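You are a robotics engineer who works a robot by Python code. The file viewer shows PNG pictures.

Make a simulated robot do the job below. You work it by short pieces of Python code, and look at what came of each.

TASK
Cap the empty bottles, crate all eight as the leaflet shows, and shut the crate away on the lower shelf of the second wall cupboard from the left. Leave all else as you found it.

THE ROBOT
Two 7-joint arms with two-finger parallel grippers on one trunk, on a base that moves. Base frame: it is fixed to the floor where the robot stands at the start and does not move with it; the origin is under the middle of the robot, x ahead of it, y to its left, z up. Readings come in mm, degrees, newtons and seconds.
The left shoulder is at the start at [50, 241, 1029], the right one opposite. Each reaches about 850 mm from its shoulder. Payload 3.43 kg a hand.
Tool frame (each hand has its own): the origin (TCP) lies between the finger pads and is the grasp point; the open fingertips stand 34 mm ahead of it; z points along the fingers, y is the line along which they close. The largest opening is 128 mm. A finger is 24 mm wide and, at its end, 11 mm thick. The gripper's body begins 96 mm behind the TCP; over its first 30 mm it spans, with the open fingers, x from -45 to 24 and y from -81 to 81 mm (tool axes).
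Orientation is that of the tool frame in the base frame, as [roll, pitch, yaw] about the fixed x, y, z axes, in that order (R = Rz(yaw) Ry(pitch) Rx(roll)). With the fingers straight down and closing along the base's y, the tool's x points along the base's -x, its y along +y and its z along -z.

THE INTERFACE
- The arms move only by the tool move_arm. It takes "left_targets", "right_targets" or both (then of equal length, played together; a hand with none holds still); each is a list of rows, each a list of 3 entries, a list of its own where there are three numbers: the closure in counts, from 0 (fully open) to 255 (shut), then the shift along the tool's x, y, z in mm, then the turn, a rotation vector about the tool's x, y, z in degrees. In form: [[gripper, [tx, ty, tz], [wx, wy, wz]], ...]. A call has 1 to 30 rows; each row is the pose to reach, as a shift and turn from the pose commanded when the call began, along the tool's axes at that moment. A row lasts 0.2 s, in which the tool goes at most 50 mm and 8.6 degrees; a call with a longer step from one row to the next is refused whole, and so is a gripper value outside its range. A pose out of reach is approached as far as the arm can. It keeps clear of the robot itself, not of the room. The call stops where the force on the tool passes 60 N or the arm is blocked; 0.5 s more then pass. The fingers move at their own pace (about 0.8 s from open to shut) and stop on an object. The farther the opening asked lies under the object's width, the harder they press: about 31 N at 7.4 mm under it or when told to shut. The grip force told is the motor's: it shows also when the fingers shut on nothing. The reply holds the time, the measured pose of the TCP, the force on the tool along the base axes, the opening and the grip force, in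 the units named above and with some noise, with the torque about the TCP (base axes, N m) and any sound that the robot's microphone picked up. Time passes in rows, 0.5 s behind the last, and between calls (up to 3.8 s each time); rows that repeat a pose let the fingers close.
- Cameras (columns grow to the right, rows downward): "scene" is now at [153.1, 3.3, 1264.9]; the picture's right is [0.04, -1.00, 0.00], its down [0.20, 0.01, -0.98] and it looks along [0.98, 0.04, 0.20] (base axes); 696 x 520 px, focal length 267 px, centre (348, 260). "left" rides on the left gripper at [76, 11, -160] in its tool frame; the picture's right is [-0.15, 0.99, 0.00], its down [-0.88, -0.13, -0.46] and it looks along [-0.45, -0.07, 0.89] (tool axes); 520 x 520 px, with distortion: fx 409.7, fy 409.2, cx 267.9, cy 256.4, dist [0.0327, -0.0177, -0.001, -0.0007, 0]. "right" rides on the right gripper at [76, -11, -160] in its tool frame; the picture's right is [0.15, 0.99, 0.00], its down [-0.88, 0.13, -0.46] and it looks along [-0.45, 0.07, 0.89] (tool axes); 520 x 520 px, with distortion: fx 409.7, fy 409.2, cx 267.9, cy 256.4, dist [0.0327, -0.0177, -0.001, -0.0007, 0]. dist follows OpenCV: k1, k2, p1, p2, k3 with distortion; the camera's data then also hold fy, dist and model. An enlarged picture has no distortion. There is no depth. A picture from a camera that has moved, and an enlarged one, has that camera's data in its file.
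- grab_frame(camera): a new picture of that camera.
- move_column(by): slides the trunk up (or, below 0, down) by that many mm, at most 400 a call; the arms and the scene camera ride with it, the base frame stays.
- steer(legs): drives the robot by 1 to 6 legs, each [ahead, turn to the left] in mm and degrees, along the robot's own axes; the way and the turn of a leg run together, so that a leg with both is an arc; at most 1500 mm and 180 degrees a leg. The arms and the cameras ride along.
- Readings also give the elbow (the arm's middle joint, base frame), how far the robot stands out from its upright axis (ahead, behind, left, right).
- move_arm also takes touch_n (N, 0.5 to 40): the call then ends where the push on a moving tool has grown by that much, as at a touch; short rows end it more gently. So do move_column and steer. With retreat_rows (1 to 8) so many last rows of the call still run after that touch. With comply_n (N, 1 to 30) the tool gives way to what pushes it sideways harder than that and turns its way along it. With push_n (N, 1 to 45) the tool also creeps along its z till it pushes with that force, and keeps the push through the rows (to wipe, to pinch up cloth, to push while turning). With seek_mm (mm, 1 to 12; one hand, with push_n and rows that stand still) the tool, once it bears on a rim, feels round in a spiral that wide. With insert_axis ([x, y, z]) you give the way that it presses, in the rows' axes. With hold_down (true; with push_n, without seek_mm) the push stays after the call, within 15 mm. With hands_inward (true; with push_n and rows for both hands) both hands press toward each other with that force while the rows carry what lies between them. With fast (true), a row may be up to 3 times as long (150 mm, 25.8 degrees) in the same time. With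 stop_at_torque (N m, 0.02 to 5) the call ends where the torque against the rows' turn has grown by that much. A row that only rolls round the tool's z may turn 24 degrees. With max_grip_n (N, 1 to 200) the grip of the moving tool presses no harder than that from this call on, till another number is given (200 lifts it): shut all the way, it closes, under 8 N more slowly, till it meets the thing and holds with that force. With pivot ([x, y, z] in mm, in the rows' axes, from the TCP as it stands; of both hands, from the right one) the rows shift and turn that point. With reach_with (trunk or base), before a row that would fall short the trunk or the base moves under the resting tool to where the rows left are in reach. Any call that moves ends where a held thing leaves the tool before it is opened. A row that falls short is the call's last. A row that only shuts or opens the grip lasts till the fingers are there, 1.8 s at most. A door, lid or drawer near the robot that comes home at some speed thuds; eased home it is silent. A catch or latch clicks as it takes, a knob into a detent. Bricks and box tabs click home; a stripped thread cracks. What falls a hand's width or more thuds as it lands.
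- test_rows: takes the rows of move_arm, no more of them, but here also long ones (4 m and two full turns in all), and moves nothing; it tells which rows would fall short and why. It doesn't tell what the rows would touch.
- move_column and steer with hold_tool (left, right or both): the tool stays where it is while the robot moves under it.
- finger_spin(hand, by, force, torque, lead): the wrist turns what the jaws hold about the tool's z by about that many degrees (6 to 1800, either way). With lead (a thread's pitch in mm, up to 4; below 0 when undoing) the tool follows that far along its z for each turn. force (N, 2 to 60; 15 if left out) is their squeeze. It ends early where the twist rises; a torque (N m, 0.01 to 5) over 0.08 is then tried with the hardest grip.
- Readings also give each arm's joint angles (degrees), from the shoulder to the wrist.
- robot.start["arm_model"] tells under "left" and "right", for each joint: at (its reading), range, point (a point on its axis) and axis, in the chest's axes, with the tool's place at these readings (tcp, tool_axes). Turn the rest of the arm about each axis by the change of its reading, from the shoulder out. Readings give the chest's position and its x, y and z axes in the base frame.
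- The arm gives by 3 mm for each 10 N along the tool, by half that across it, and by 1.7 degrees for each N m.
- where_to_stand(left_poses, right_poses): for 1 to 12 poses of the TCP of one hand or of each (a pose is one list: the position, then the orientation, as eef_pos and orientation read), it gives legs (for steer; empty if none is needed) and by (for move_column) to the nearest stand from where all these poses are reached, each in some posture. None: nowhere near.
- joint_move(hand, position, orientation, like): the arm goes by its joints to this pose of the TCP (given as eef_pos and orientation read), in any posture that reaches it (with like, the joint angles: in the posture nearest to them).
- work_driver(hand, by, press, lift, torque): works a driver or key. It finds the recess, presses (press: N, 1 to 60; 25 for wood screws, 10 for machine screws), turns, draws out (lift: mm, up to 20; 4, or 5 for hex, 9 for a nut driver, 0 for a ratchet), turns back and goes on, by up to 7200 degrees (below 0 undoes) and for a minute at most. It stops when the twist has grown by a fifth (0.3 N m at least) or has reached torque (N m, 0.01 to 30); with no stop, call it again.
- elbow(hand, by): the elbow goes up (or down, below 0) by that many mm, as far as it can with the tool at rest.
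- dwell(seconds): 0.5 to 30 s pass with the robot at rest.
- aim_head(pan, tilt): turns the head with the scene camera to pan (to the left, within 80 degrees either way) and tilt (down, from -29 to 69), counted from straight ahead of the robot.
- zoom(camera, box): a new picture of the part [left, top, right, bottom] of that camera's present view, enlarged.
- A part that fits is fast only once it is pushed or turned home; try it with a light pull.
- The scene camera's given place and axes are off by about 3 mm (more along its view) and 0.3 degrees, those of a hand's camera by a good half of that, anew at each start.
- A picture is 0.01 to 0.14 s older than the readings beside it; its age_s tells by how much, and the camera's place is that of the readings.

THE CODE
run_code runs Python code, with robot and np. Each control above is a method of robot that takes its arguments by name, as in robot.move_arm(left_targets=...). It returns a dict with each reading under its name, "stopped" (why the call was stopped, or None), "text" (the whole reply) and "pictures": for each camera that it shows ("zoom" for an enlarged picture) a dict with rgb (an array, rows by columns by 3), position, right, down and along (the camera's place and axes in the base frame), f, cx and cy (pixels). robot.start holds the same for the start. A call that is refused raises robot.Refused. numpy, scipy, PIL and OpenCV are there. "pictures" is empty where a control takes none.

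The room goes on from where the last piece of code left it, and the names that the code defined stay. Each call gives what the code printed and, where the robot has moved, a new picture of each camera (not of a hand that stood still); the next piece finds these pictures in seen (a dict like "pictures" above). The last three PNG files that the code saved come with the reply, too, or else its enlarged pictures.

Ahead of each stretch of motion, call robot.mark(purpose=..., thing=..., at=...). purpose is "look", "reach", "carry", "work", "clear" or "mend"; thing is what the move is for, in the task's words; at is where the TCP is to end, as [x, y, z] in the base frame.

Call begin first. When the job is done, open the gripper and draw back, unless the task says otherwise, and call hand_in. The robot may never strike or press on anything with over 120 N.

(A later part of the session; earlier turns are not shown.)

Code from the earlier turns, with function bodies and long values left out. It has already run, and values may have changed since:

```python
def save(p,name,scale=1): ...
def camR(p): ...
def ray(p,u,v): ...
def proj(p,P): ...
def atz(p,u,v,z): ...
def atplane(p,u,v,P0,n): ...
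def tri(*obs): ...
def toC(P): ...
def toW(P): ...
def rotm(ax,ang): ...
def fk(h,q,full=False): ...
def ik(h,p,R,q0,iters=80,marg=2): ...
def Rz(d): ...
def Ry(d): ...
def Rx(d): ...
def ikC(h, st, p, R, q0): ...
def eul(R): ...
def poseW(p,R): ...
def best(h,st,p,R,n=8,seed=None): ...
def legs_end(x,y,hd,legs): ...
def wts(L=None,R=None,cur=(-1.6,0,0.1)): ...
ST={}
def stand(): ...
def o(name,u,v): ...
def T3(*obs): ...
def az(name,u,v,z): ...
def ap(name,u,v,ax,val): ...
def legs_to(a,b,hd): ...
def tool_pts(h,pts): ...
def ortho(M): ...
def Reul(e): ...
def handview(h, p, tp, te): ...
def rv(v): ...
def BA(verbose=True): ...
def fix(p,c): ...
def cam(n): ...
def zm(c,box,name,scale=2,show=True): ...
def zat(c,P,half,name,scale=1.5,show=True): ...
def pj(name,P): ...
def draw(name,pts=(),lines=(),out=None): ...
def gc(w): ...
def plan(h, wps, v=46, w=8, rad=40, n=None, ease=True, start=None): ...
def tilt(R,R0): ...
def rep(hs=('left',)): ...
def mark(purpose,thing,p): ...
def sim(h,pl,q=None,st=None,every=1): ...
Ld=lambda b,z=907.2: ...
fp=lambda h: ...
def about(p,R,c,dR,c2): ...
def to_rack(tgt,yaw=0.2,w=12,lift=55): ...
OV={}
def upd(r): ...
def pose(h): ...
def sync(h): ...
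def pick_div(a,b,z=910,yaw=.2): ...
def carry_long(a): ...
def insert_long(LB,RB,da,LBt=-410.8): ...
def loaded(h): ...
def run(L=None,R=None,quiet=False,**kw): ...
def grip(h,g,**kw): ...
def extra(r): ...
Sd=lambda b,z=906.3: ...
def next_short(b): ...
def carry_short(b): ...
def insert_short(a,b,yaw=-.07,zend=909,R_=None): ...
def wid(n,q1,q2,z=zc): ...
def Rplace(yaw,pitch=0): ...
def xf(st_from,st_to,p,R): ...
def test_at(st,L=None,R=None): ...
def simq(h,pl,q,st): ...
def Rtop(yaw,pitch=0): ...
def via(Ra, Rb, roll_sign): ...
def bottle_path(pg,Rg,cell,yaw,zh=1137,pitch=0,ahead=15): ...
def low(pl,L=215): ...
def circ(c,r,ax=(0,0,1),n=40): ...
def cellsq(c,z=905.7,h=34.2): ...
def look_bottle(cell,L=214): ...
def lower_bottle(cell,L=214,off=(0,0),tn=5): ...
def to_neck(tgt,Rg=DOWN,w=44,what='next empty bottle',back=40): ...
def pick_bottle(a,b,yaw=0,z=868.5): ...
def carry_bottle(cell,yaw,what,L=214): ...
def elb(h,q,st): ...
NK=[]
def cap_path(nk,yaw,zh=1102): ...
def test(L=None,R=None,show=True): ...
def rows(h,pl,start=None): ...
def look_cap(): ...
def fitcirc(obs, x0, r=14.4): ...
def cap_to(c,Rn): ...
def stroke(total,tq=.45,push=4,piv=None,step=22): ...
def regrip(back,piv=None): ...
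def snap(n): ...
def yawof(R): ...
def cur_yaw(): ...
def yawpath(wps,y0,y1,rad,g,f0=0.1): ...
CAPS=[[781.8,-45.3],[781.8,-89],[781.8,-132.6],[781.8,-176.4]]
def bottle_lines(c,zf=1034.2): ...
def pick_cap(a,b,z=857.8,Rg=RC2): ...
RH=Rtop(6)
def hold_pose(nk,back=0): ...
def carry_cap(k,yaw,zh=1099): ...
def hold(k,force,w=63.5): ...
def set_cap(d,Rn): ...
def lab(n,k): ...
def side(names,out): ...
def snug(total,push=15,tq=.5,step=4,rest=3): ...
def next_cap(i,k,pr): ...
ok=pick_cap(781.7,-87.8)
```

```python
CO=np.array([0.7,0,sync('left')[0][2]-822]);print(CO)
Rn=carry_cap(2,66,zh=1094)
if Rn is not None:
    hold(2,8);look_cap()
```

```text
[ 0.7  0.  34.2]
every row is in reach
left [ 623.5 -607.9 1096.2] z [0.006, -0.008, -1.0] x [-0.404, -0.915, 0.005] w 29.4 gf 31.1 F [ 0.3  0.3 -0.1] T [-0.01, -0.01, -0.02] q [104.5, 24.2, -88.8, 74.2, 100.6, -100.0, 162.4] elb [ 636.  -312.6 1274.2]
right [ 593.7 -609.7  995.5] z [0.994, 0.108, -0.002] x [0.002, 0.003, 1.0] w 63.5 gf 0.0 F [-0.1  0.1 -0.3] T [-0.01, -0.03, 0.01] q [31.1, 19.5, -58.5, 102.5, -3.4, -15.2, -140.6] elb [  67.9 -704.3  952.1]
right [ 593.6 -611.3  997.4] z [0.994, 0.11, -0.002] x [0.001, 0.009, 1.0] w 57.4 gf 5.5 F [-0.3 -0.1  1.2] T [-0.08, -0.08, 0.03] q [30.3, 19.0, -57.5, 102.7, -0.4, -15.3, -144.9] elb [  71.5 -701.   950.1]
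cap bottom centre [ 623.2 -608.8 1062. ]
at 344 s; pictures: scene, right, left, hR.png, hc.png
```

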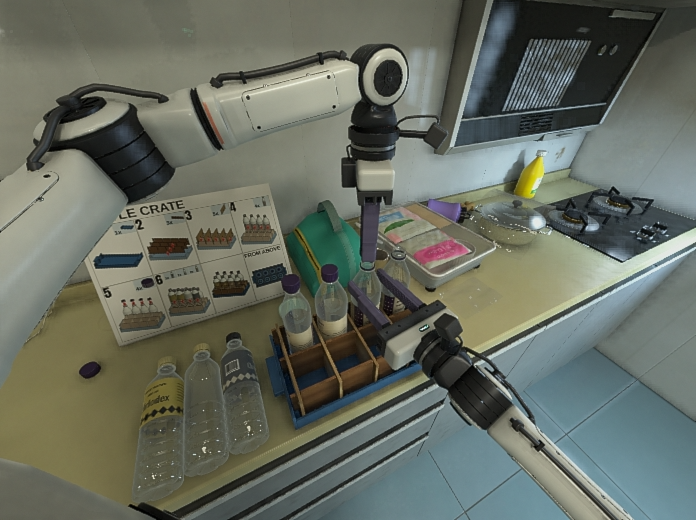

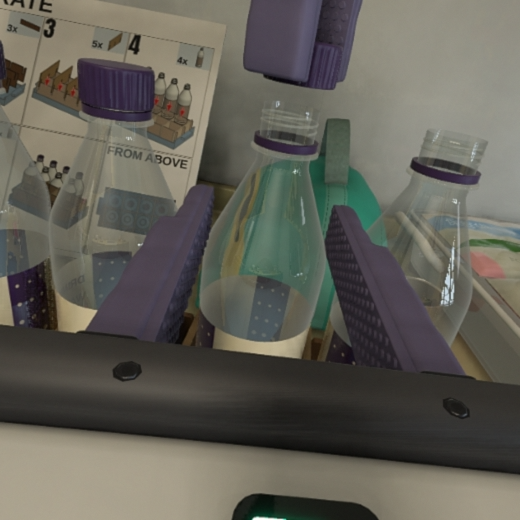

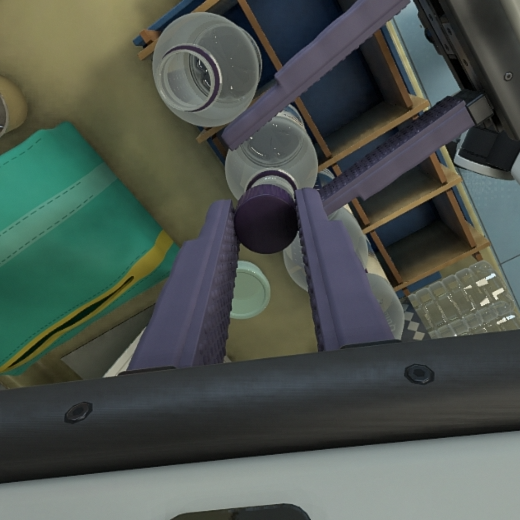

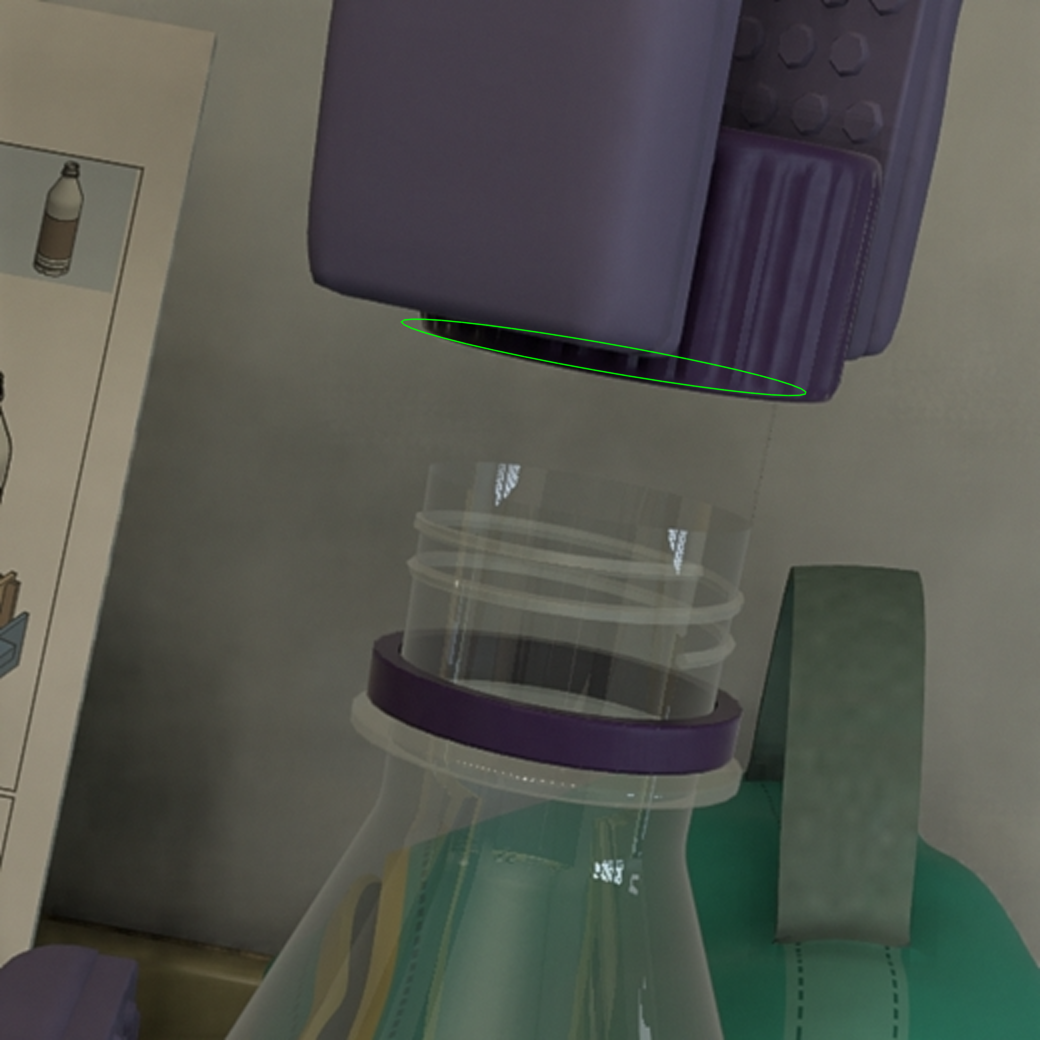

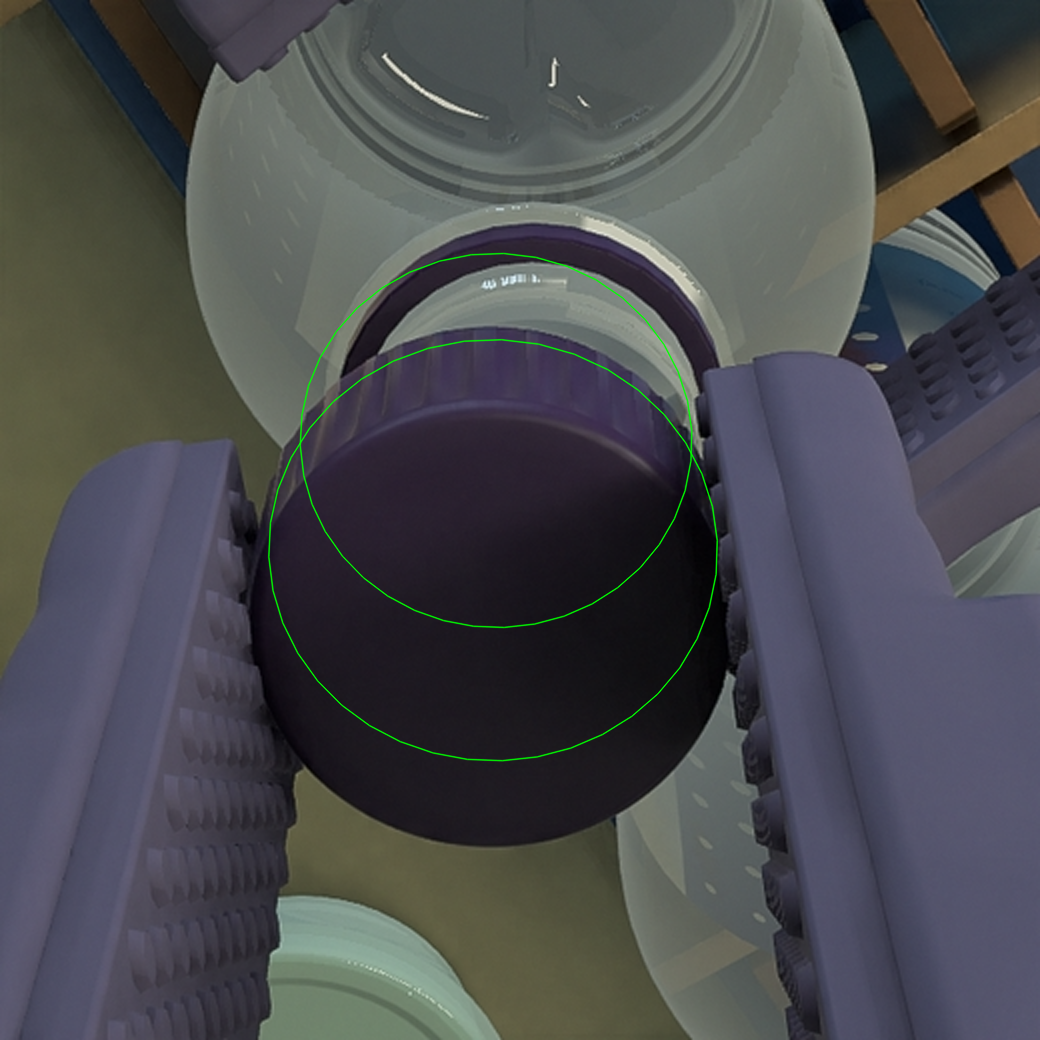

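```python
p,R=sync('left');c=p+R@CO;tg=np.array([c[0]-2.9,c[1]+.7,1055.3]);e=tg-Rn@CO
r=run([(.5*(p+e),Rn,255),(e,Rn,255)],touch_n=3)
look_cap()
```

```text
left [ 618.9 -608.2 1090.1] z [0.001, 0.005, -1.0] x [-0.405, -0.914, -0.005] w 29.4 gf 31.0 F [ 0.   0.  -0.5] T [-0.05, -0.02, 0.01] q [103.8, 23.9, -89.0, 74.5, 100.5, -99.9, 162.7] elb [ 633.5 -313.2 1271.5]
cap bottom centre [ 618.9 -608.6 1055.1]
at 345 s; pictures: scene, right, left, hR.png, hc.png
```

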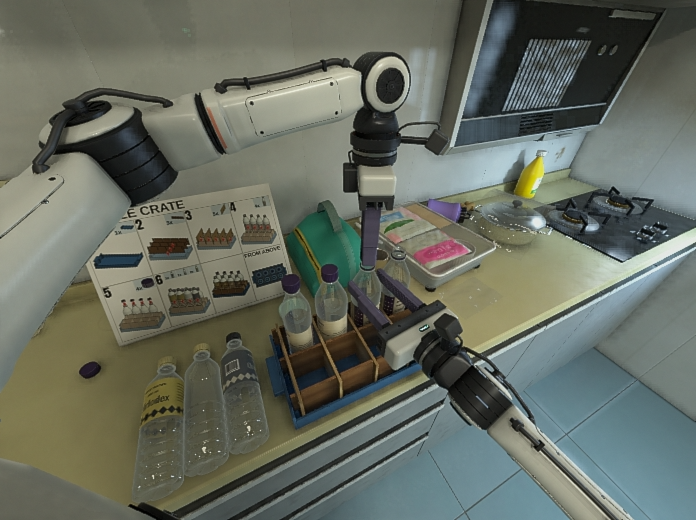

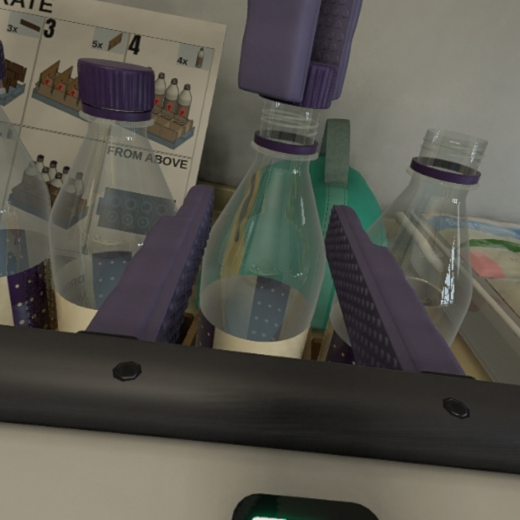

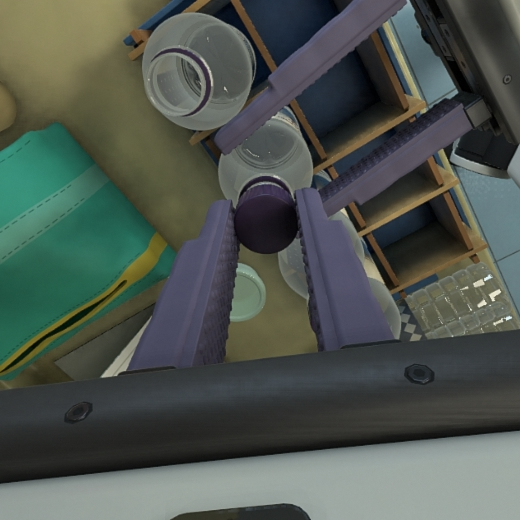

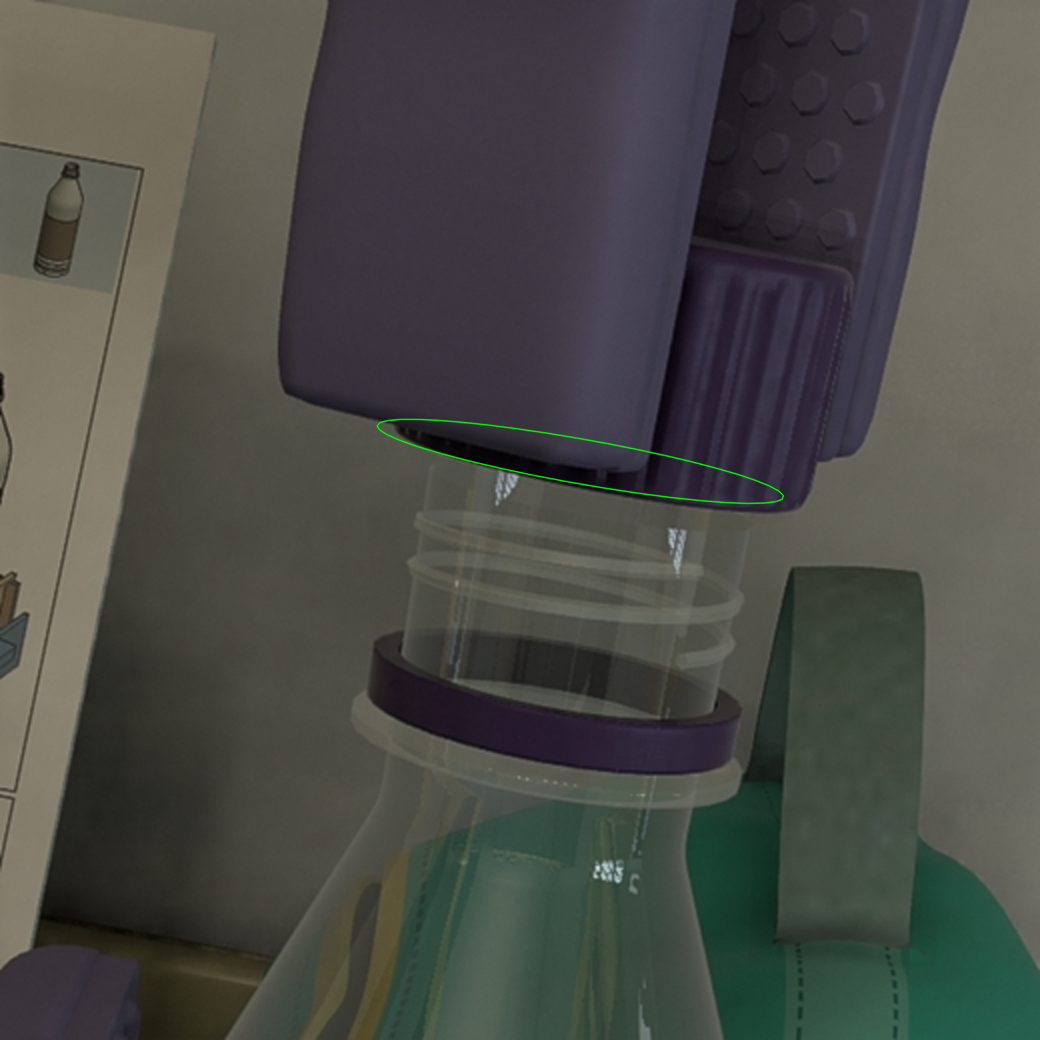

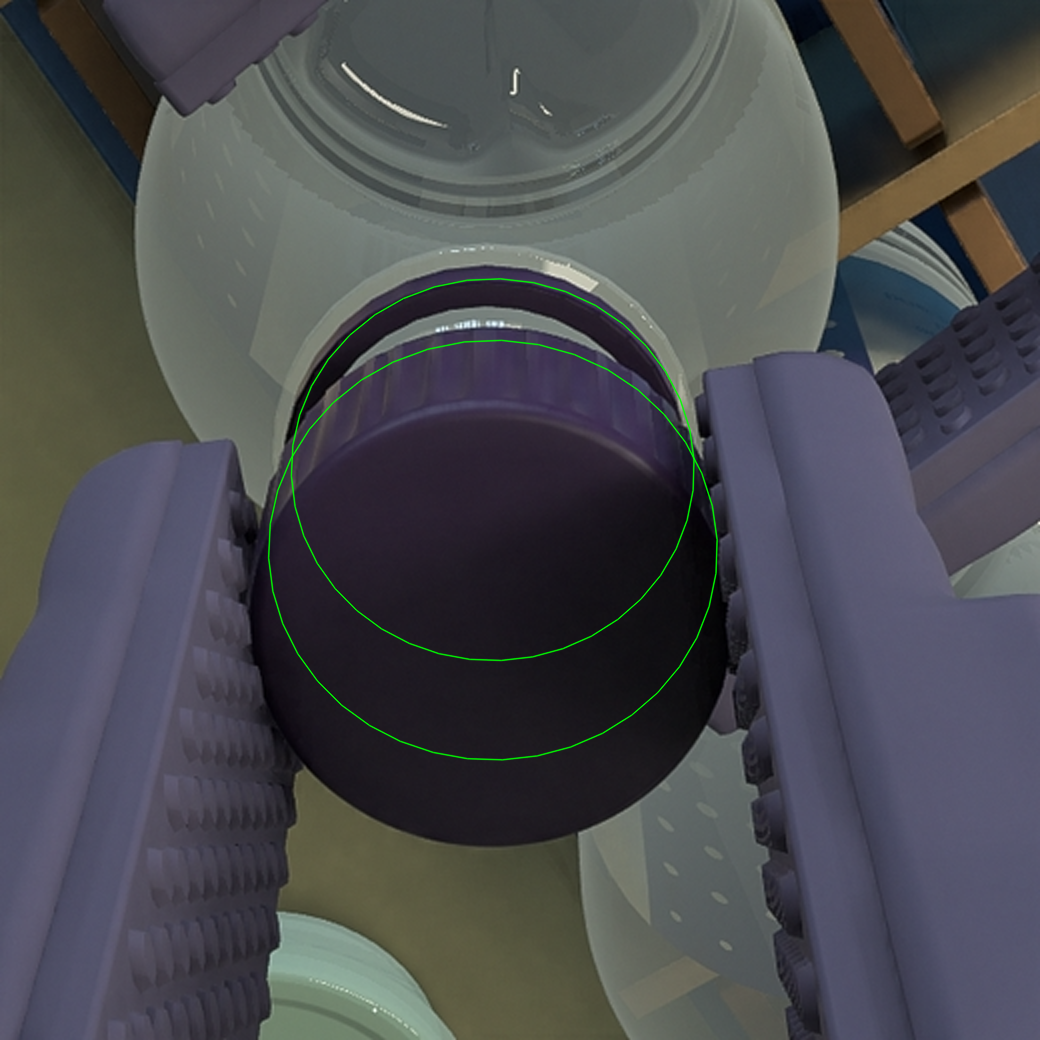

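```python
def tighten(k):
    mark('work','screw the cap on',[NK[k][0],NK[k][1],1074.5])
    lab('ka',k);r=stroke(322,tq=.2)
    if r['stopped']: return
    regrip(180)
    r=stroke(88,tq=.2)
    if r['stopped']: return
    lab('kb',k);r=stroke(42,tq=.4,step=6);lab('kc',k)
    side(['kbS','kcS'],'cS');zm('right',[190,20,370,200],'hR',2)
if set_cap([0.4,0.7],Rn): tighten(2)
else: look_cap()
```

```text
>> stopped in row 7 (left hand): the force on the tool changed by as much as was asked; the commanded pose now lies on the row's line, as far along as the tool got
left [ 620.1 -607.1 1079.2] z [-0.002, 0.001, -1.0] x [-0.405, -0.914, 0.0] w 29.4 gf 31.2 F [ 0.3 -0.4  0.5] T [-0.07, -0.06, -0.01] q [102.7, 24.6, -89.2, 75.7, 99.7, -98.9, 163.1] elb [ 638.  -311.6 1265.3]
cap bottom 1045.0
left [ 619.1 -606.9 1075.6] z [0.0, 0.0, -1.0] x [0.24, -0.971, -0.0] w 29.4 gf 30.8 F [0.  0.7 4.1] T [-0.04, -0.1, 0.04] q [92.8, 23.3, -73.6, 75.7, 88.3, -107.7, -158.5] elb [ 639.1 -320.8 1223.5]
right [ 593.3 -611.   997.7] z [0.995, 0.105, 0.0] x [-0.001, 0.009, 1.0] w 57.2 gf 7.7 F [ 0.5 -0.7  2.7] T [-0.05, -0.07, -0.06] q [30.1, 18.9, -57.3, 102.7, -0.7, -15.3, -144.9] elb [  71.6 -701.8  946.2]
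J7 moved 322 dz -3.6
left [ 619.2 -608.1 1074.6] z [-0.001, -0.002, -1.0] x [-0.242, 0.97, -0.002] w 29.4 gf 30.8 F [0.9 0.3 0.6] T [0.01, -0.1, 0.05] q [96.0, 24.2, -79.7, 76.2, 92.4, -103.5, 21.9] elb [ 638.5 -315.5 1240. ]
left [ 618.9 -607.7 1073. ] z [-0.001, 0.003, -1.0] x [0.964, 0.267, 0.0] w 29.4 gf 31.1 F [1.  0.1 3.9] T [0.03, -0.01, 0.04] q [93.8, 23.8, -76.4, 76.4, 89.9, -105.6, -66.3] elb [ 637.9 -318.8 1229.6]
right [ 592.9 -610.2  998. ] z [0.994, 0.106, 0.0] x [-0.002, 0.012, 1.0] w 57.0 gf 6.9 F [-0.7  1.1  2.5] T [-0.07, -0.06, -0.02] q [29.8, 18.8, -57.3, 102.4, -1.0, -14.9, -145.0] elb [  69.4 -700.3  950.8]
J7 moved 88 dz -1.6
left [ 618.5 -607.7 1072.7] z [-0.006, 0.003, -1.0] x [0.9, -0.435, -0.007] w 29.4 gf 30.3 F [-0.6 -0.2  3.7] T [0.04, 0.03, 0.26] q [93.0, 23.5, -75.2, 76.0, 89.3, -106.4, -107.9] elb [ 635.7 -321.6 1226.2]
right [ 592.8 -609.3  999.3] z [0.995, 0.101, 0.003] x [-0.004, 0.008, 1.0] w 56.4 gf 5.7 F [0.5 0.8 3.5] T [0.04, -0.13, -0.2] q [29.4, 18.5, -56.9, 102.5, -1.3, -15.2, -144.9] elb [  72.2 -699.5  948.6]
J7 moved 42 dz -0.3
at 358 s; pictures: scene, right, left, cS.png, hR.png
```

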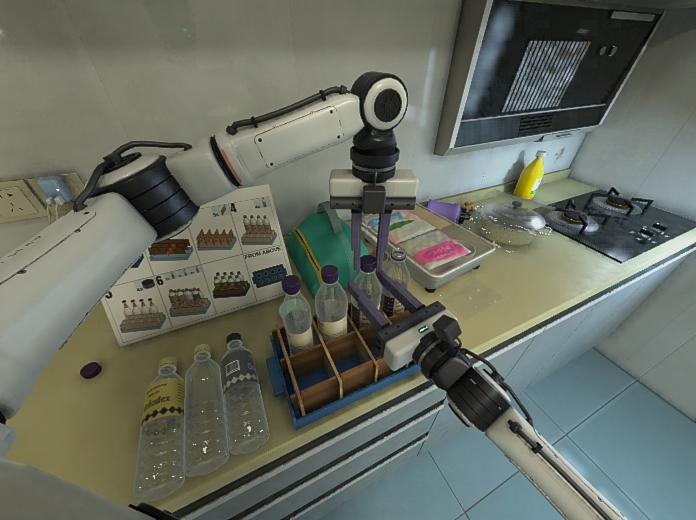

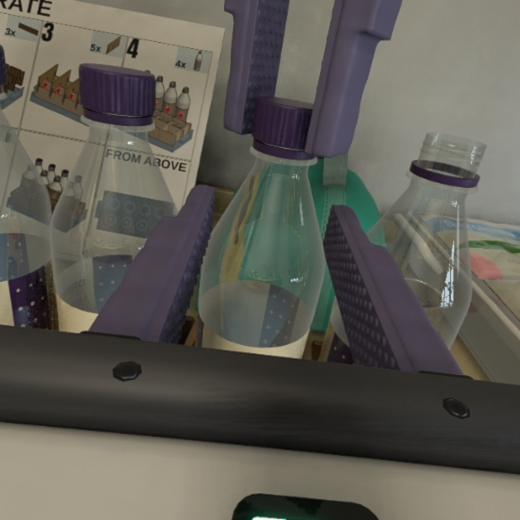

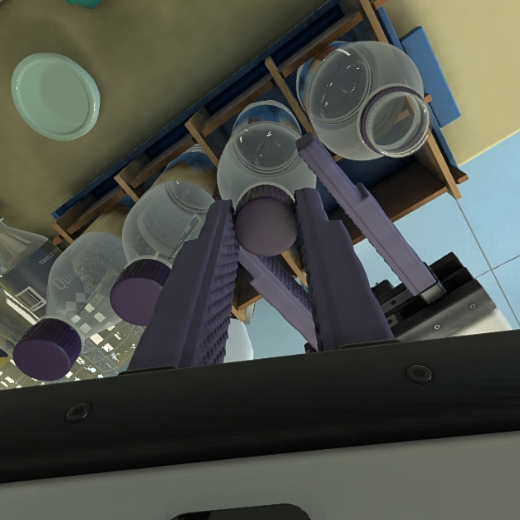

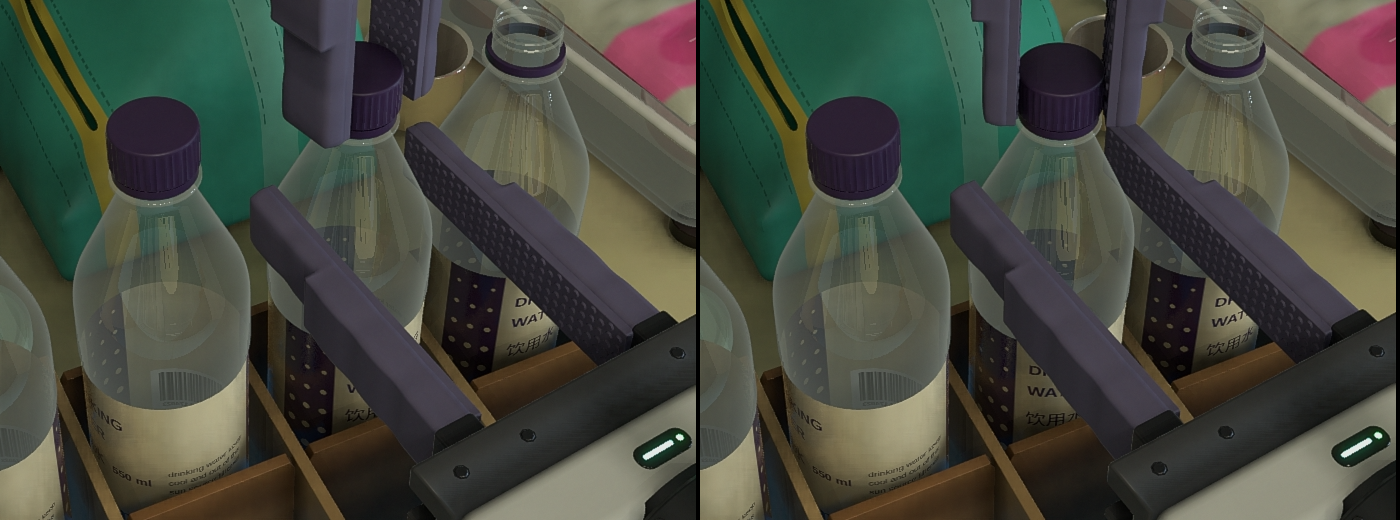

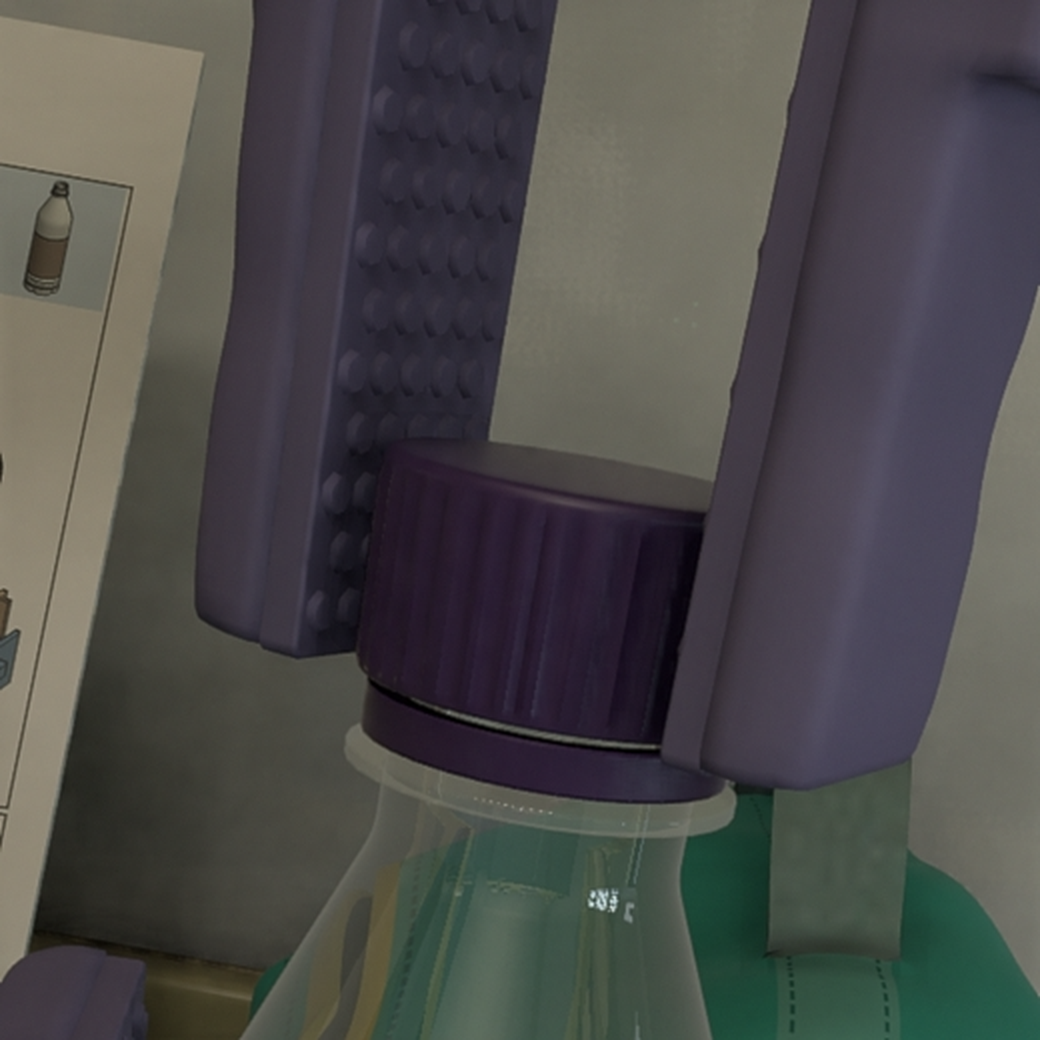

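```python
zm('scene',[335,262,395,325],'t0',1,show=False);zm('right',[190,90,370,350],'u0',1,show=False)
OV['right']=(np.array([593.6,-610.5,996.5]),RH)
r=upd(robot.move_arm(right_targets=[[255,[0,0,0],[0,0,0]]]*2,max_grip_n=12));extra(r);rep(('right',))
zm('right',[190,90,370,350],'u1',1,show=False)
r=stroke(16,tq=.45,step=4)
zm('scene',[335,262,395,325],'t1',1,show=False);zm('right',[190,90,370,350],'u2',1,show=False);side(['t0','t1'],'cS');side(['u0','u1','u2'],'cR')
```

```text
right [ 592.5 -609.4  999.3] z [0.995, 0.105, 0.001] x [-0.001, 0.005, 1.0] w 55.3 gf 9.8 F [0.  0.  4.8] T [-0.1, -0.08, -0.18] q [29.8, 18.8, -57.2, 102.5, -0.9, -15.1, -144.8] elb [  65.9 -700.2  952.9]
left [ 617.8 -607.6 1074.9] z [-0.001, 0.004, -1.0] x [0.747, -0.665, -0.003] w 29.4 gf 30.8 F [-0.9 -1.   3.7] T [0.11, -0.01, 0.41] q [92.8, 23.5, -74.8, 76.3, 88.8, -106.7, -123.6] elb [ 639.1 -319.1 1224.9]
right [ 592.8 -610.6 1001. ] z [0.995, 0.103, 0.009] x [-0.01, 0.01, 1.0] w 53.4 gf 9.7 F [1.6 1.8 5.9] T [0.06, -0.15, -0.3] q [29.4, 18.3, -56.8, 102.5, -1.6, -14.9, -144.9] elb [  68.8 -699.9  948.8]
J7 moved 16 dz 0.1
at 360 s; pictures: scene, right, left, cS.png, cR.png
```

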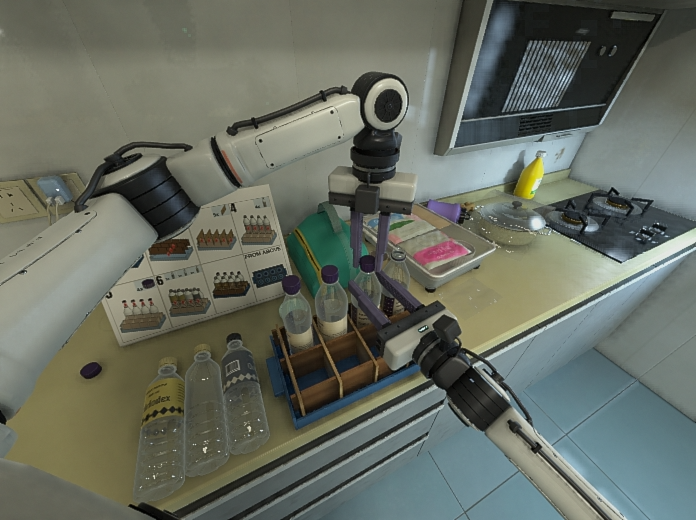

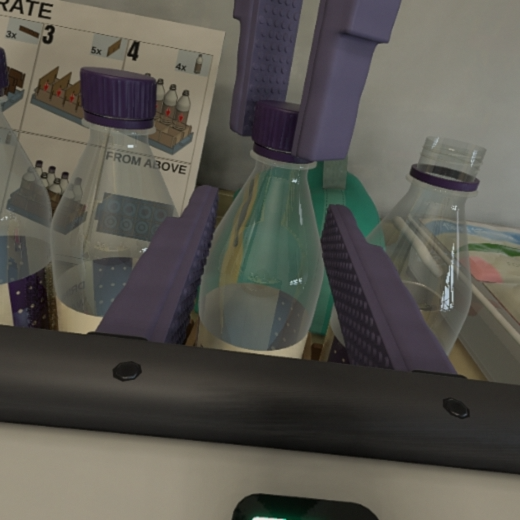

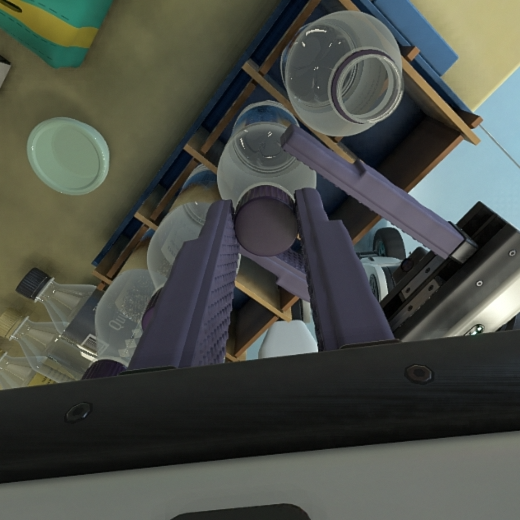

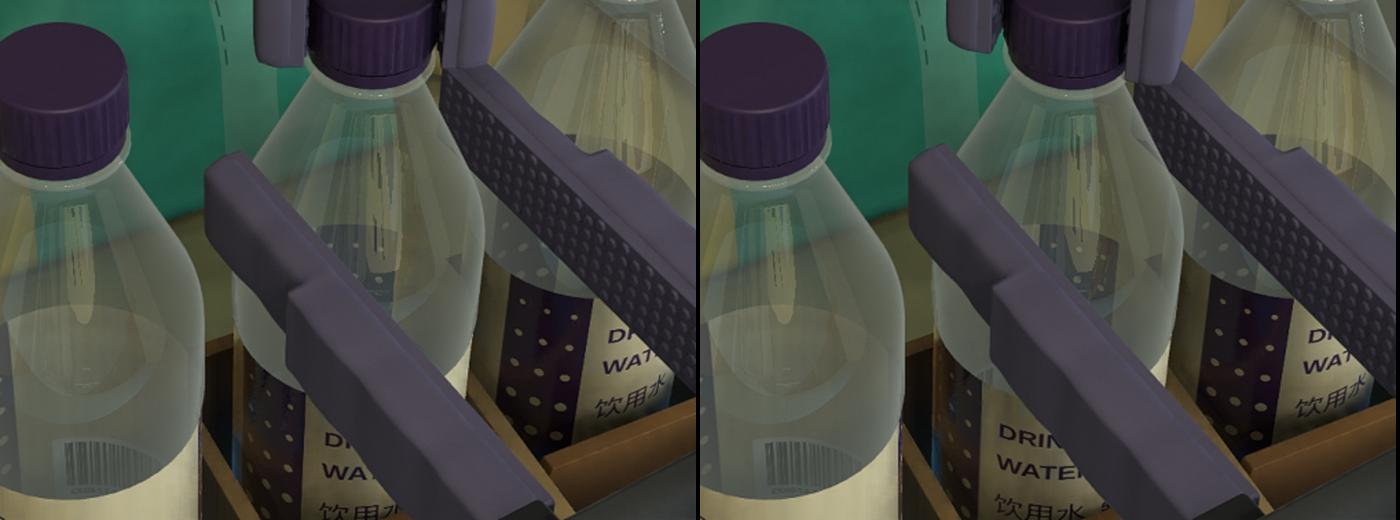

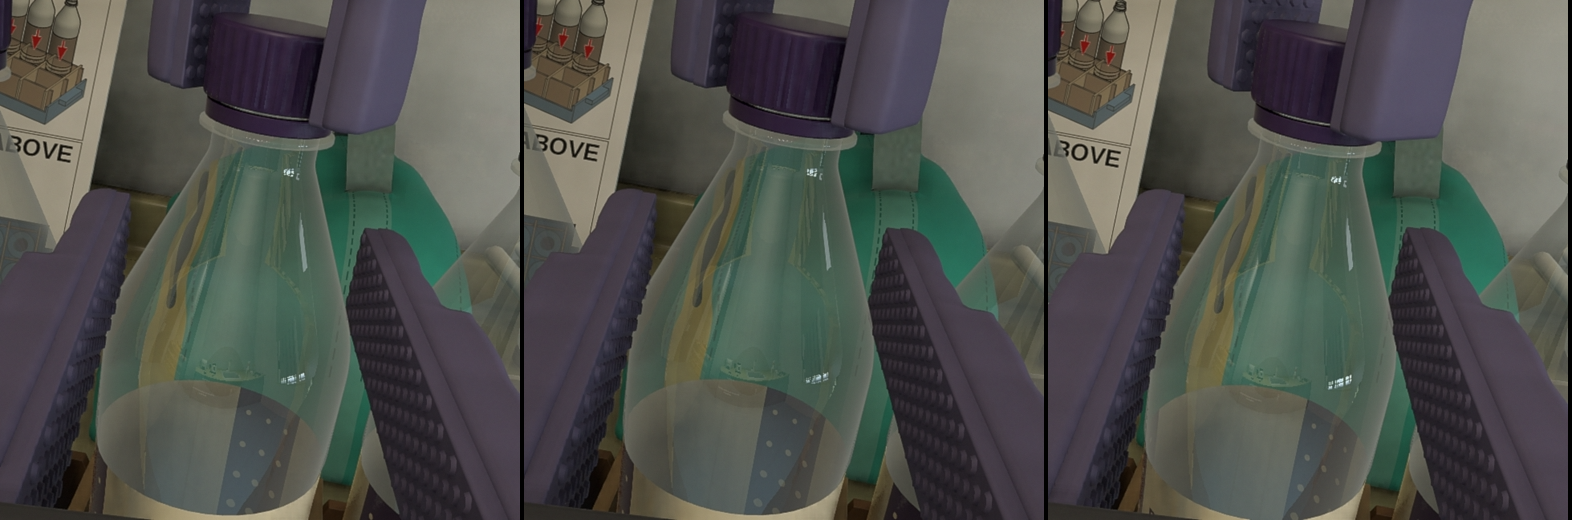

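```python
CAPS[0]=[781.6,-44.0]
next_cap(0,3,[593.4,-610.5,997])
```

```text
23 10 -221.7
every row is in reach
left [787.9 -46.  918.7] z [-0.005, -0.003, -1.0] x [0.009, 1.0, -0.003] w 44.2 gf 0.1 F [-0.6  0.3 -0.2] T [-0.01, -0.01, 0.03] q [93.6, 108.0, -100.9, 90.8, 89.1, -82.7, -62.4] elb [ 514.7   76.3 1195.2]
right [ 545.9 -690.1  996.8] z [0.995, 0.103, 0.001] x [-0.001, 0.005, 1.0] w 62.6 gf 0.0 F [ 0.  -0.3 -0.1] T [-0.02, 0.01, 0.04] q [33.4, 34.1, -57.4, 104.9, 4.8, -6.2, -139.4] elb [  12.9 -750.1  985.4]
at 366 s; pictures: scene, right, left, h1.png, hR.png
```

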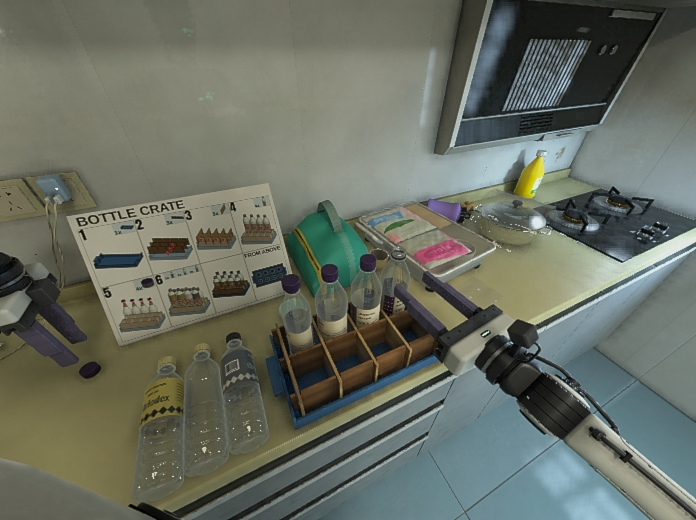

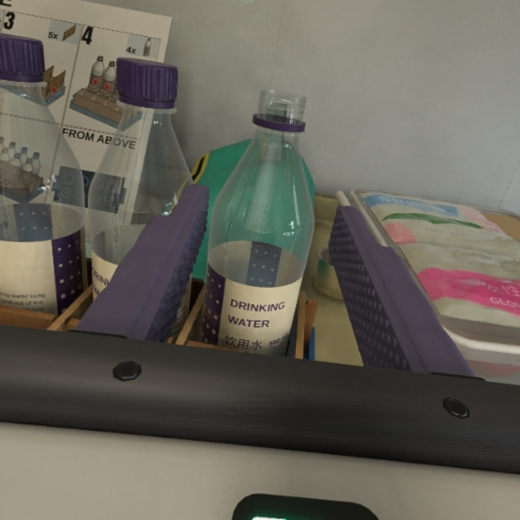

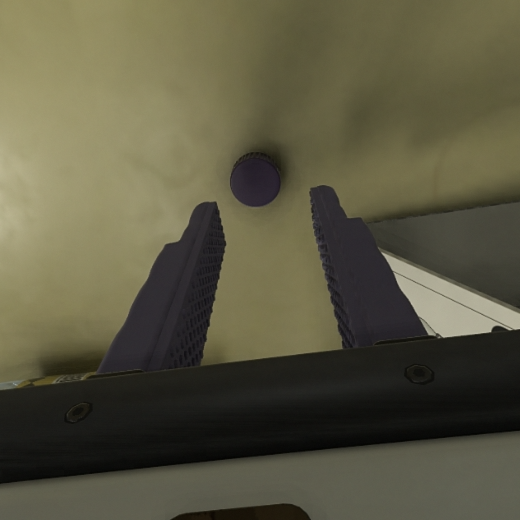

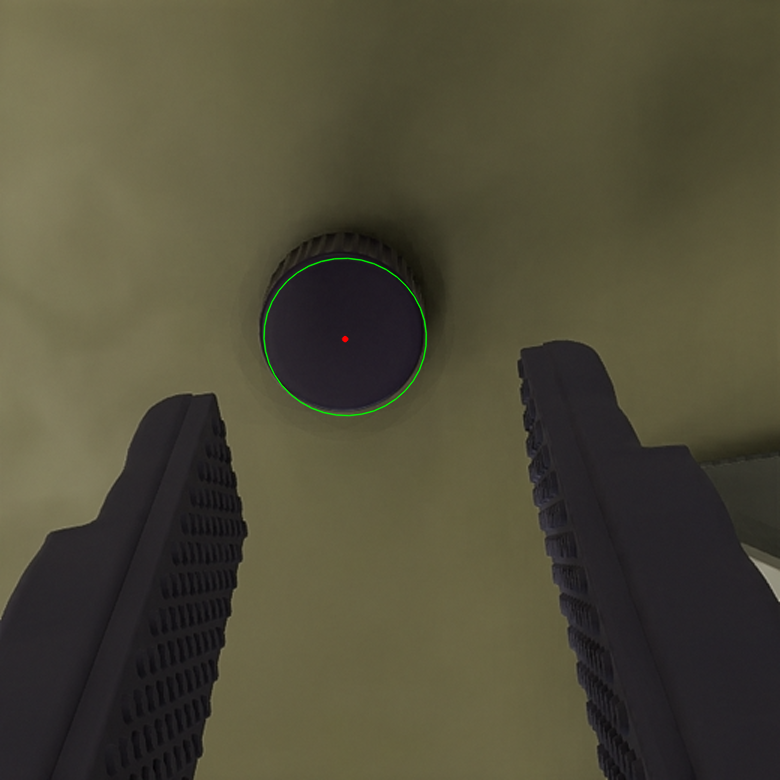

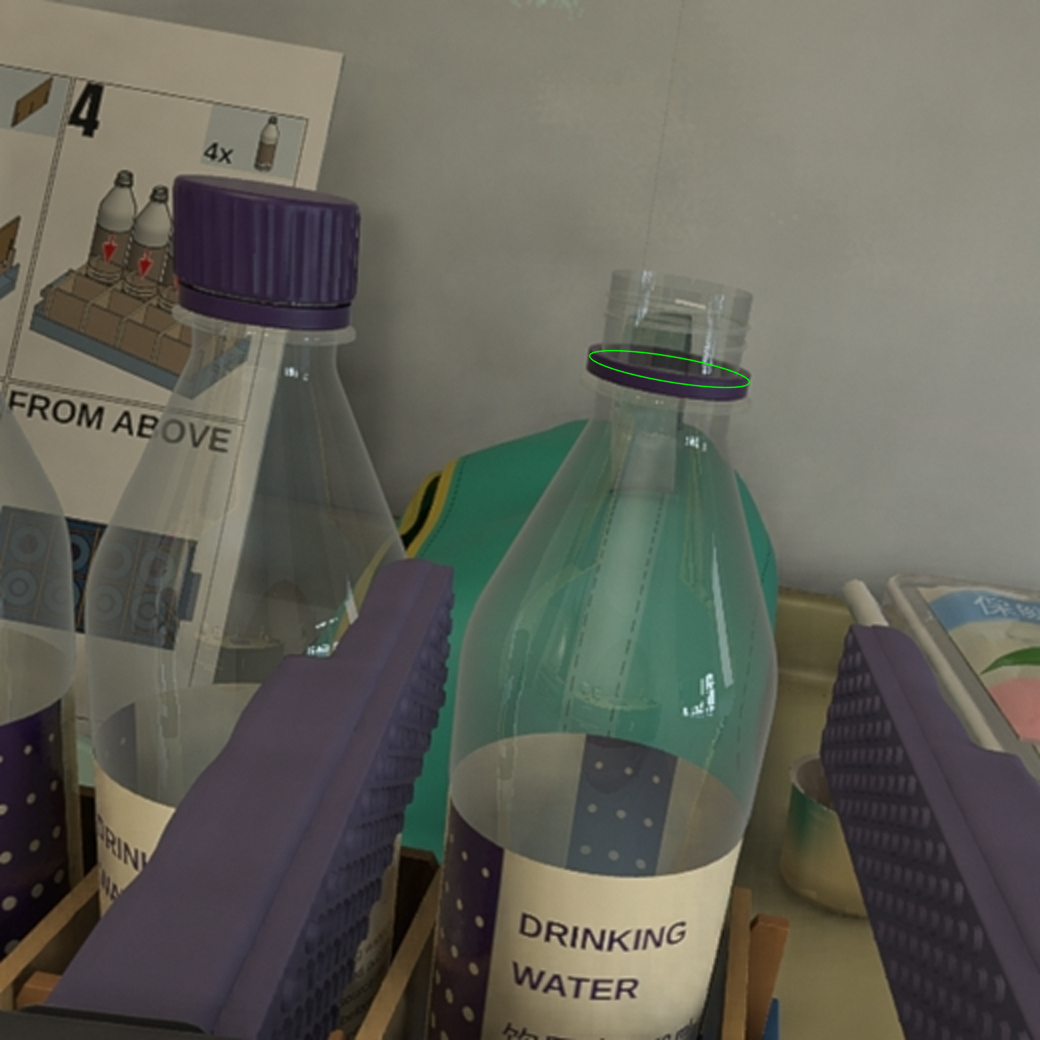

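```python
print(az('h1',342.5,331.5,835.8))
ok=pick_cap(781.4,-43.9);print(ok,sync('left')[0])
```

```text
[781.4 -42.5 835.8]
left [783.3 -41.5 859.1] z [0.009, -0.0, -1.0] x [0.002, 1.0, 0.0] w 29.4 gf 30.7 F [-0.  -0.1 -0.2] T [-0.04, 0.03, 0.01] q [90.0, 106.6, -109.7, 89.9, 89.8, -69.9, -61.6] elb [ 520.2   71.5 1195.5]
True [782.8 -41.9 858.4]
at 370 s; pictures: scene, left, hc.png
```

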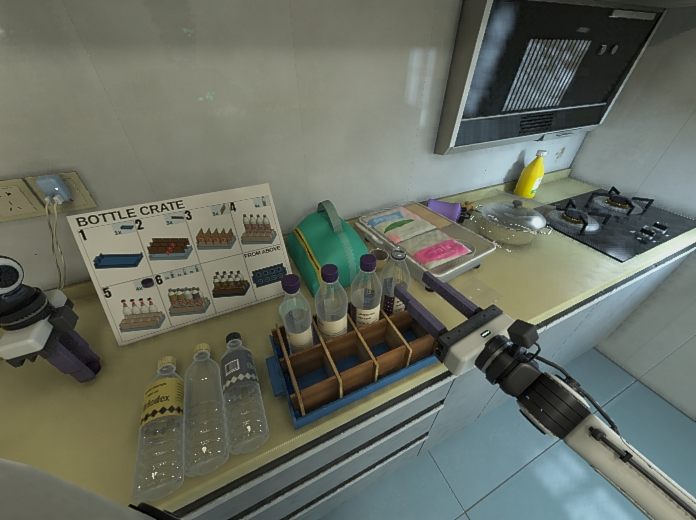

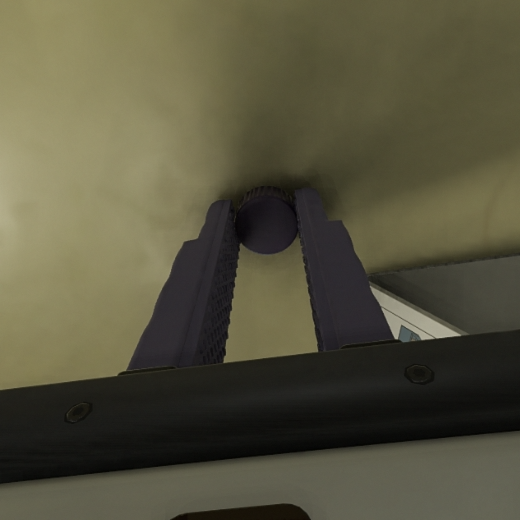

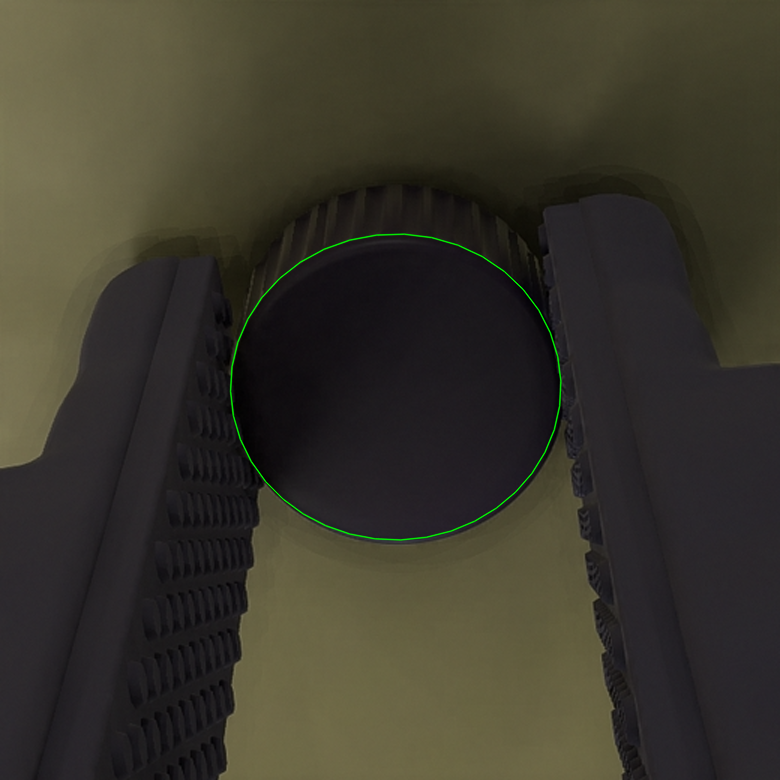

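```python
CO=np.array([-0.8,0,36.4])
Rn=carry_cap(3,72,zh=1096)
if Rn is not None:
    hold(3,10);look_cap()
```

```text
every row is in reach
left [ 619.9 -685.3 1095.4] z [-0.006, 0.004, -1.0] x [-0.309, -0.951, -0.002] w 29.4 gf 30.7 F [-0.5  0.4 -1.5] T [-0.01, -0.04, 0.03] q [102.2, 6.3, -87.7, 46.8, 96.8, -100.9, 158.5] elb [ 581.  -394.5 1273.5]
right [ 593.5 -684.1  996.4] z [0.995, 0.105, 0.001] x [-0.002, 0.007, 1.0] w 62.6 gf 0.1 F [-0.7  0.1 -0.6] T [-0.02, 0.02, 0.0] q [38.3, 26.1, -60.0, 95.5, 3.9, -5.8, -139.0] elb [  62.1 -745.3  986.2]
right [ 595.1 -684.4  996.8] z [0.994, 0.106, -0.001] x [0.001, 0.005, 1.0] w 57.2 gf 7.6 F [-0.3  0.6  0.3] T [-0.0, -0.01, 0.01] q [38.4, 26.3, -60.2, 95.6, 4.0, -5.9, -138.9] elb [  62.6 -746.3  987.6]
cap bottom centre [ 619.3 -685.  1059.1]
at 378 s; pictures: scene, right, left, hR.png, hc.png
```

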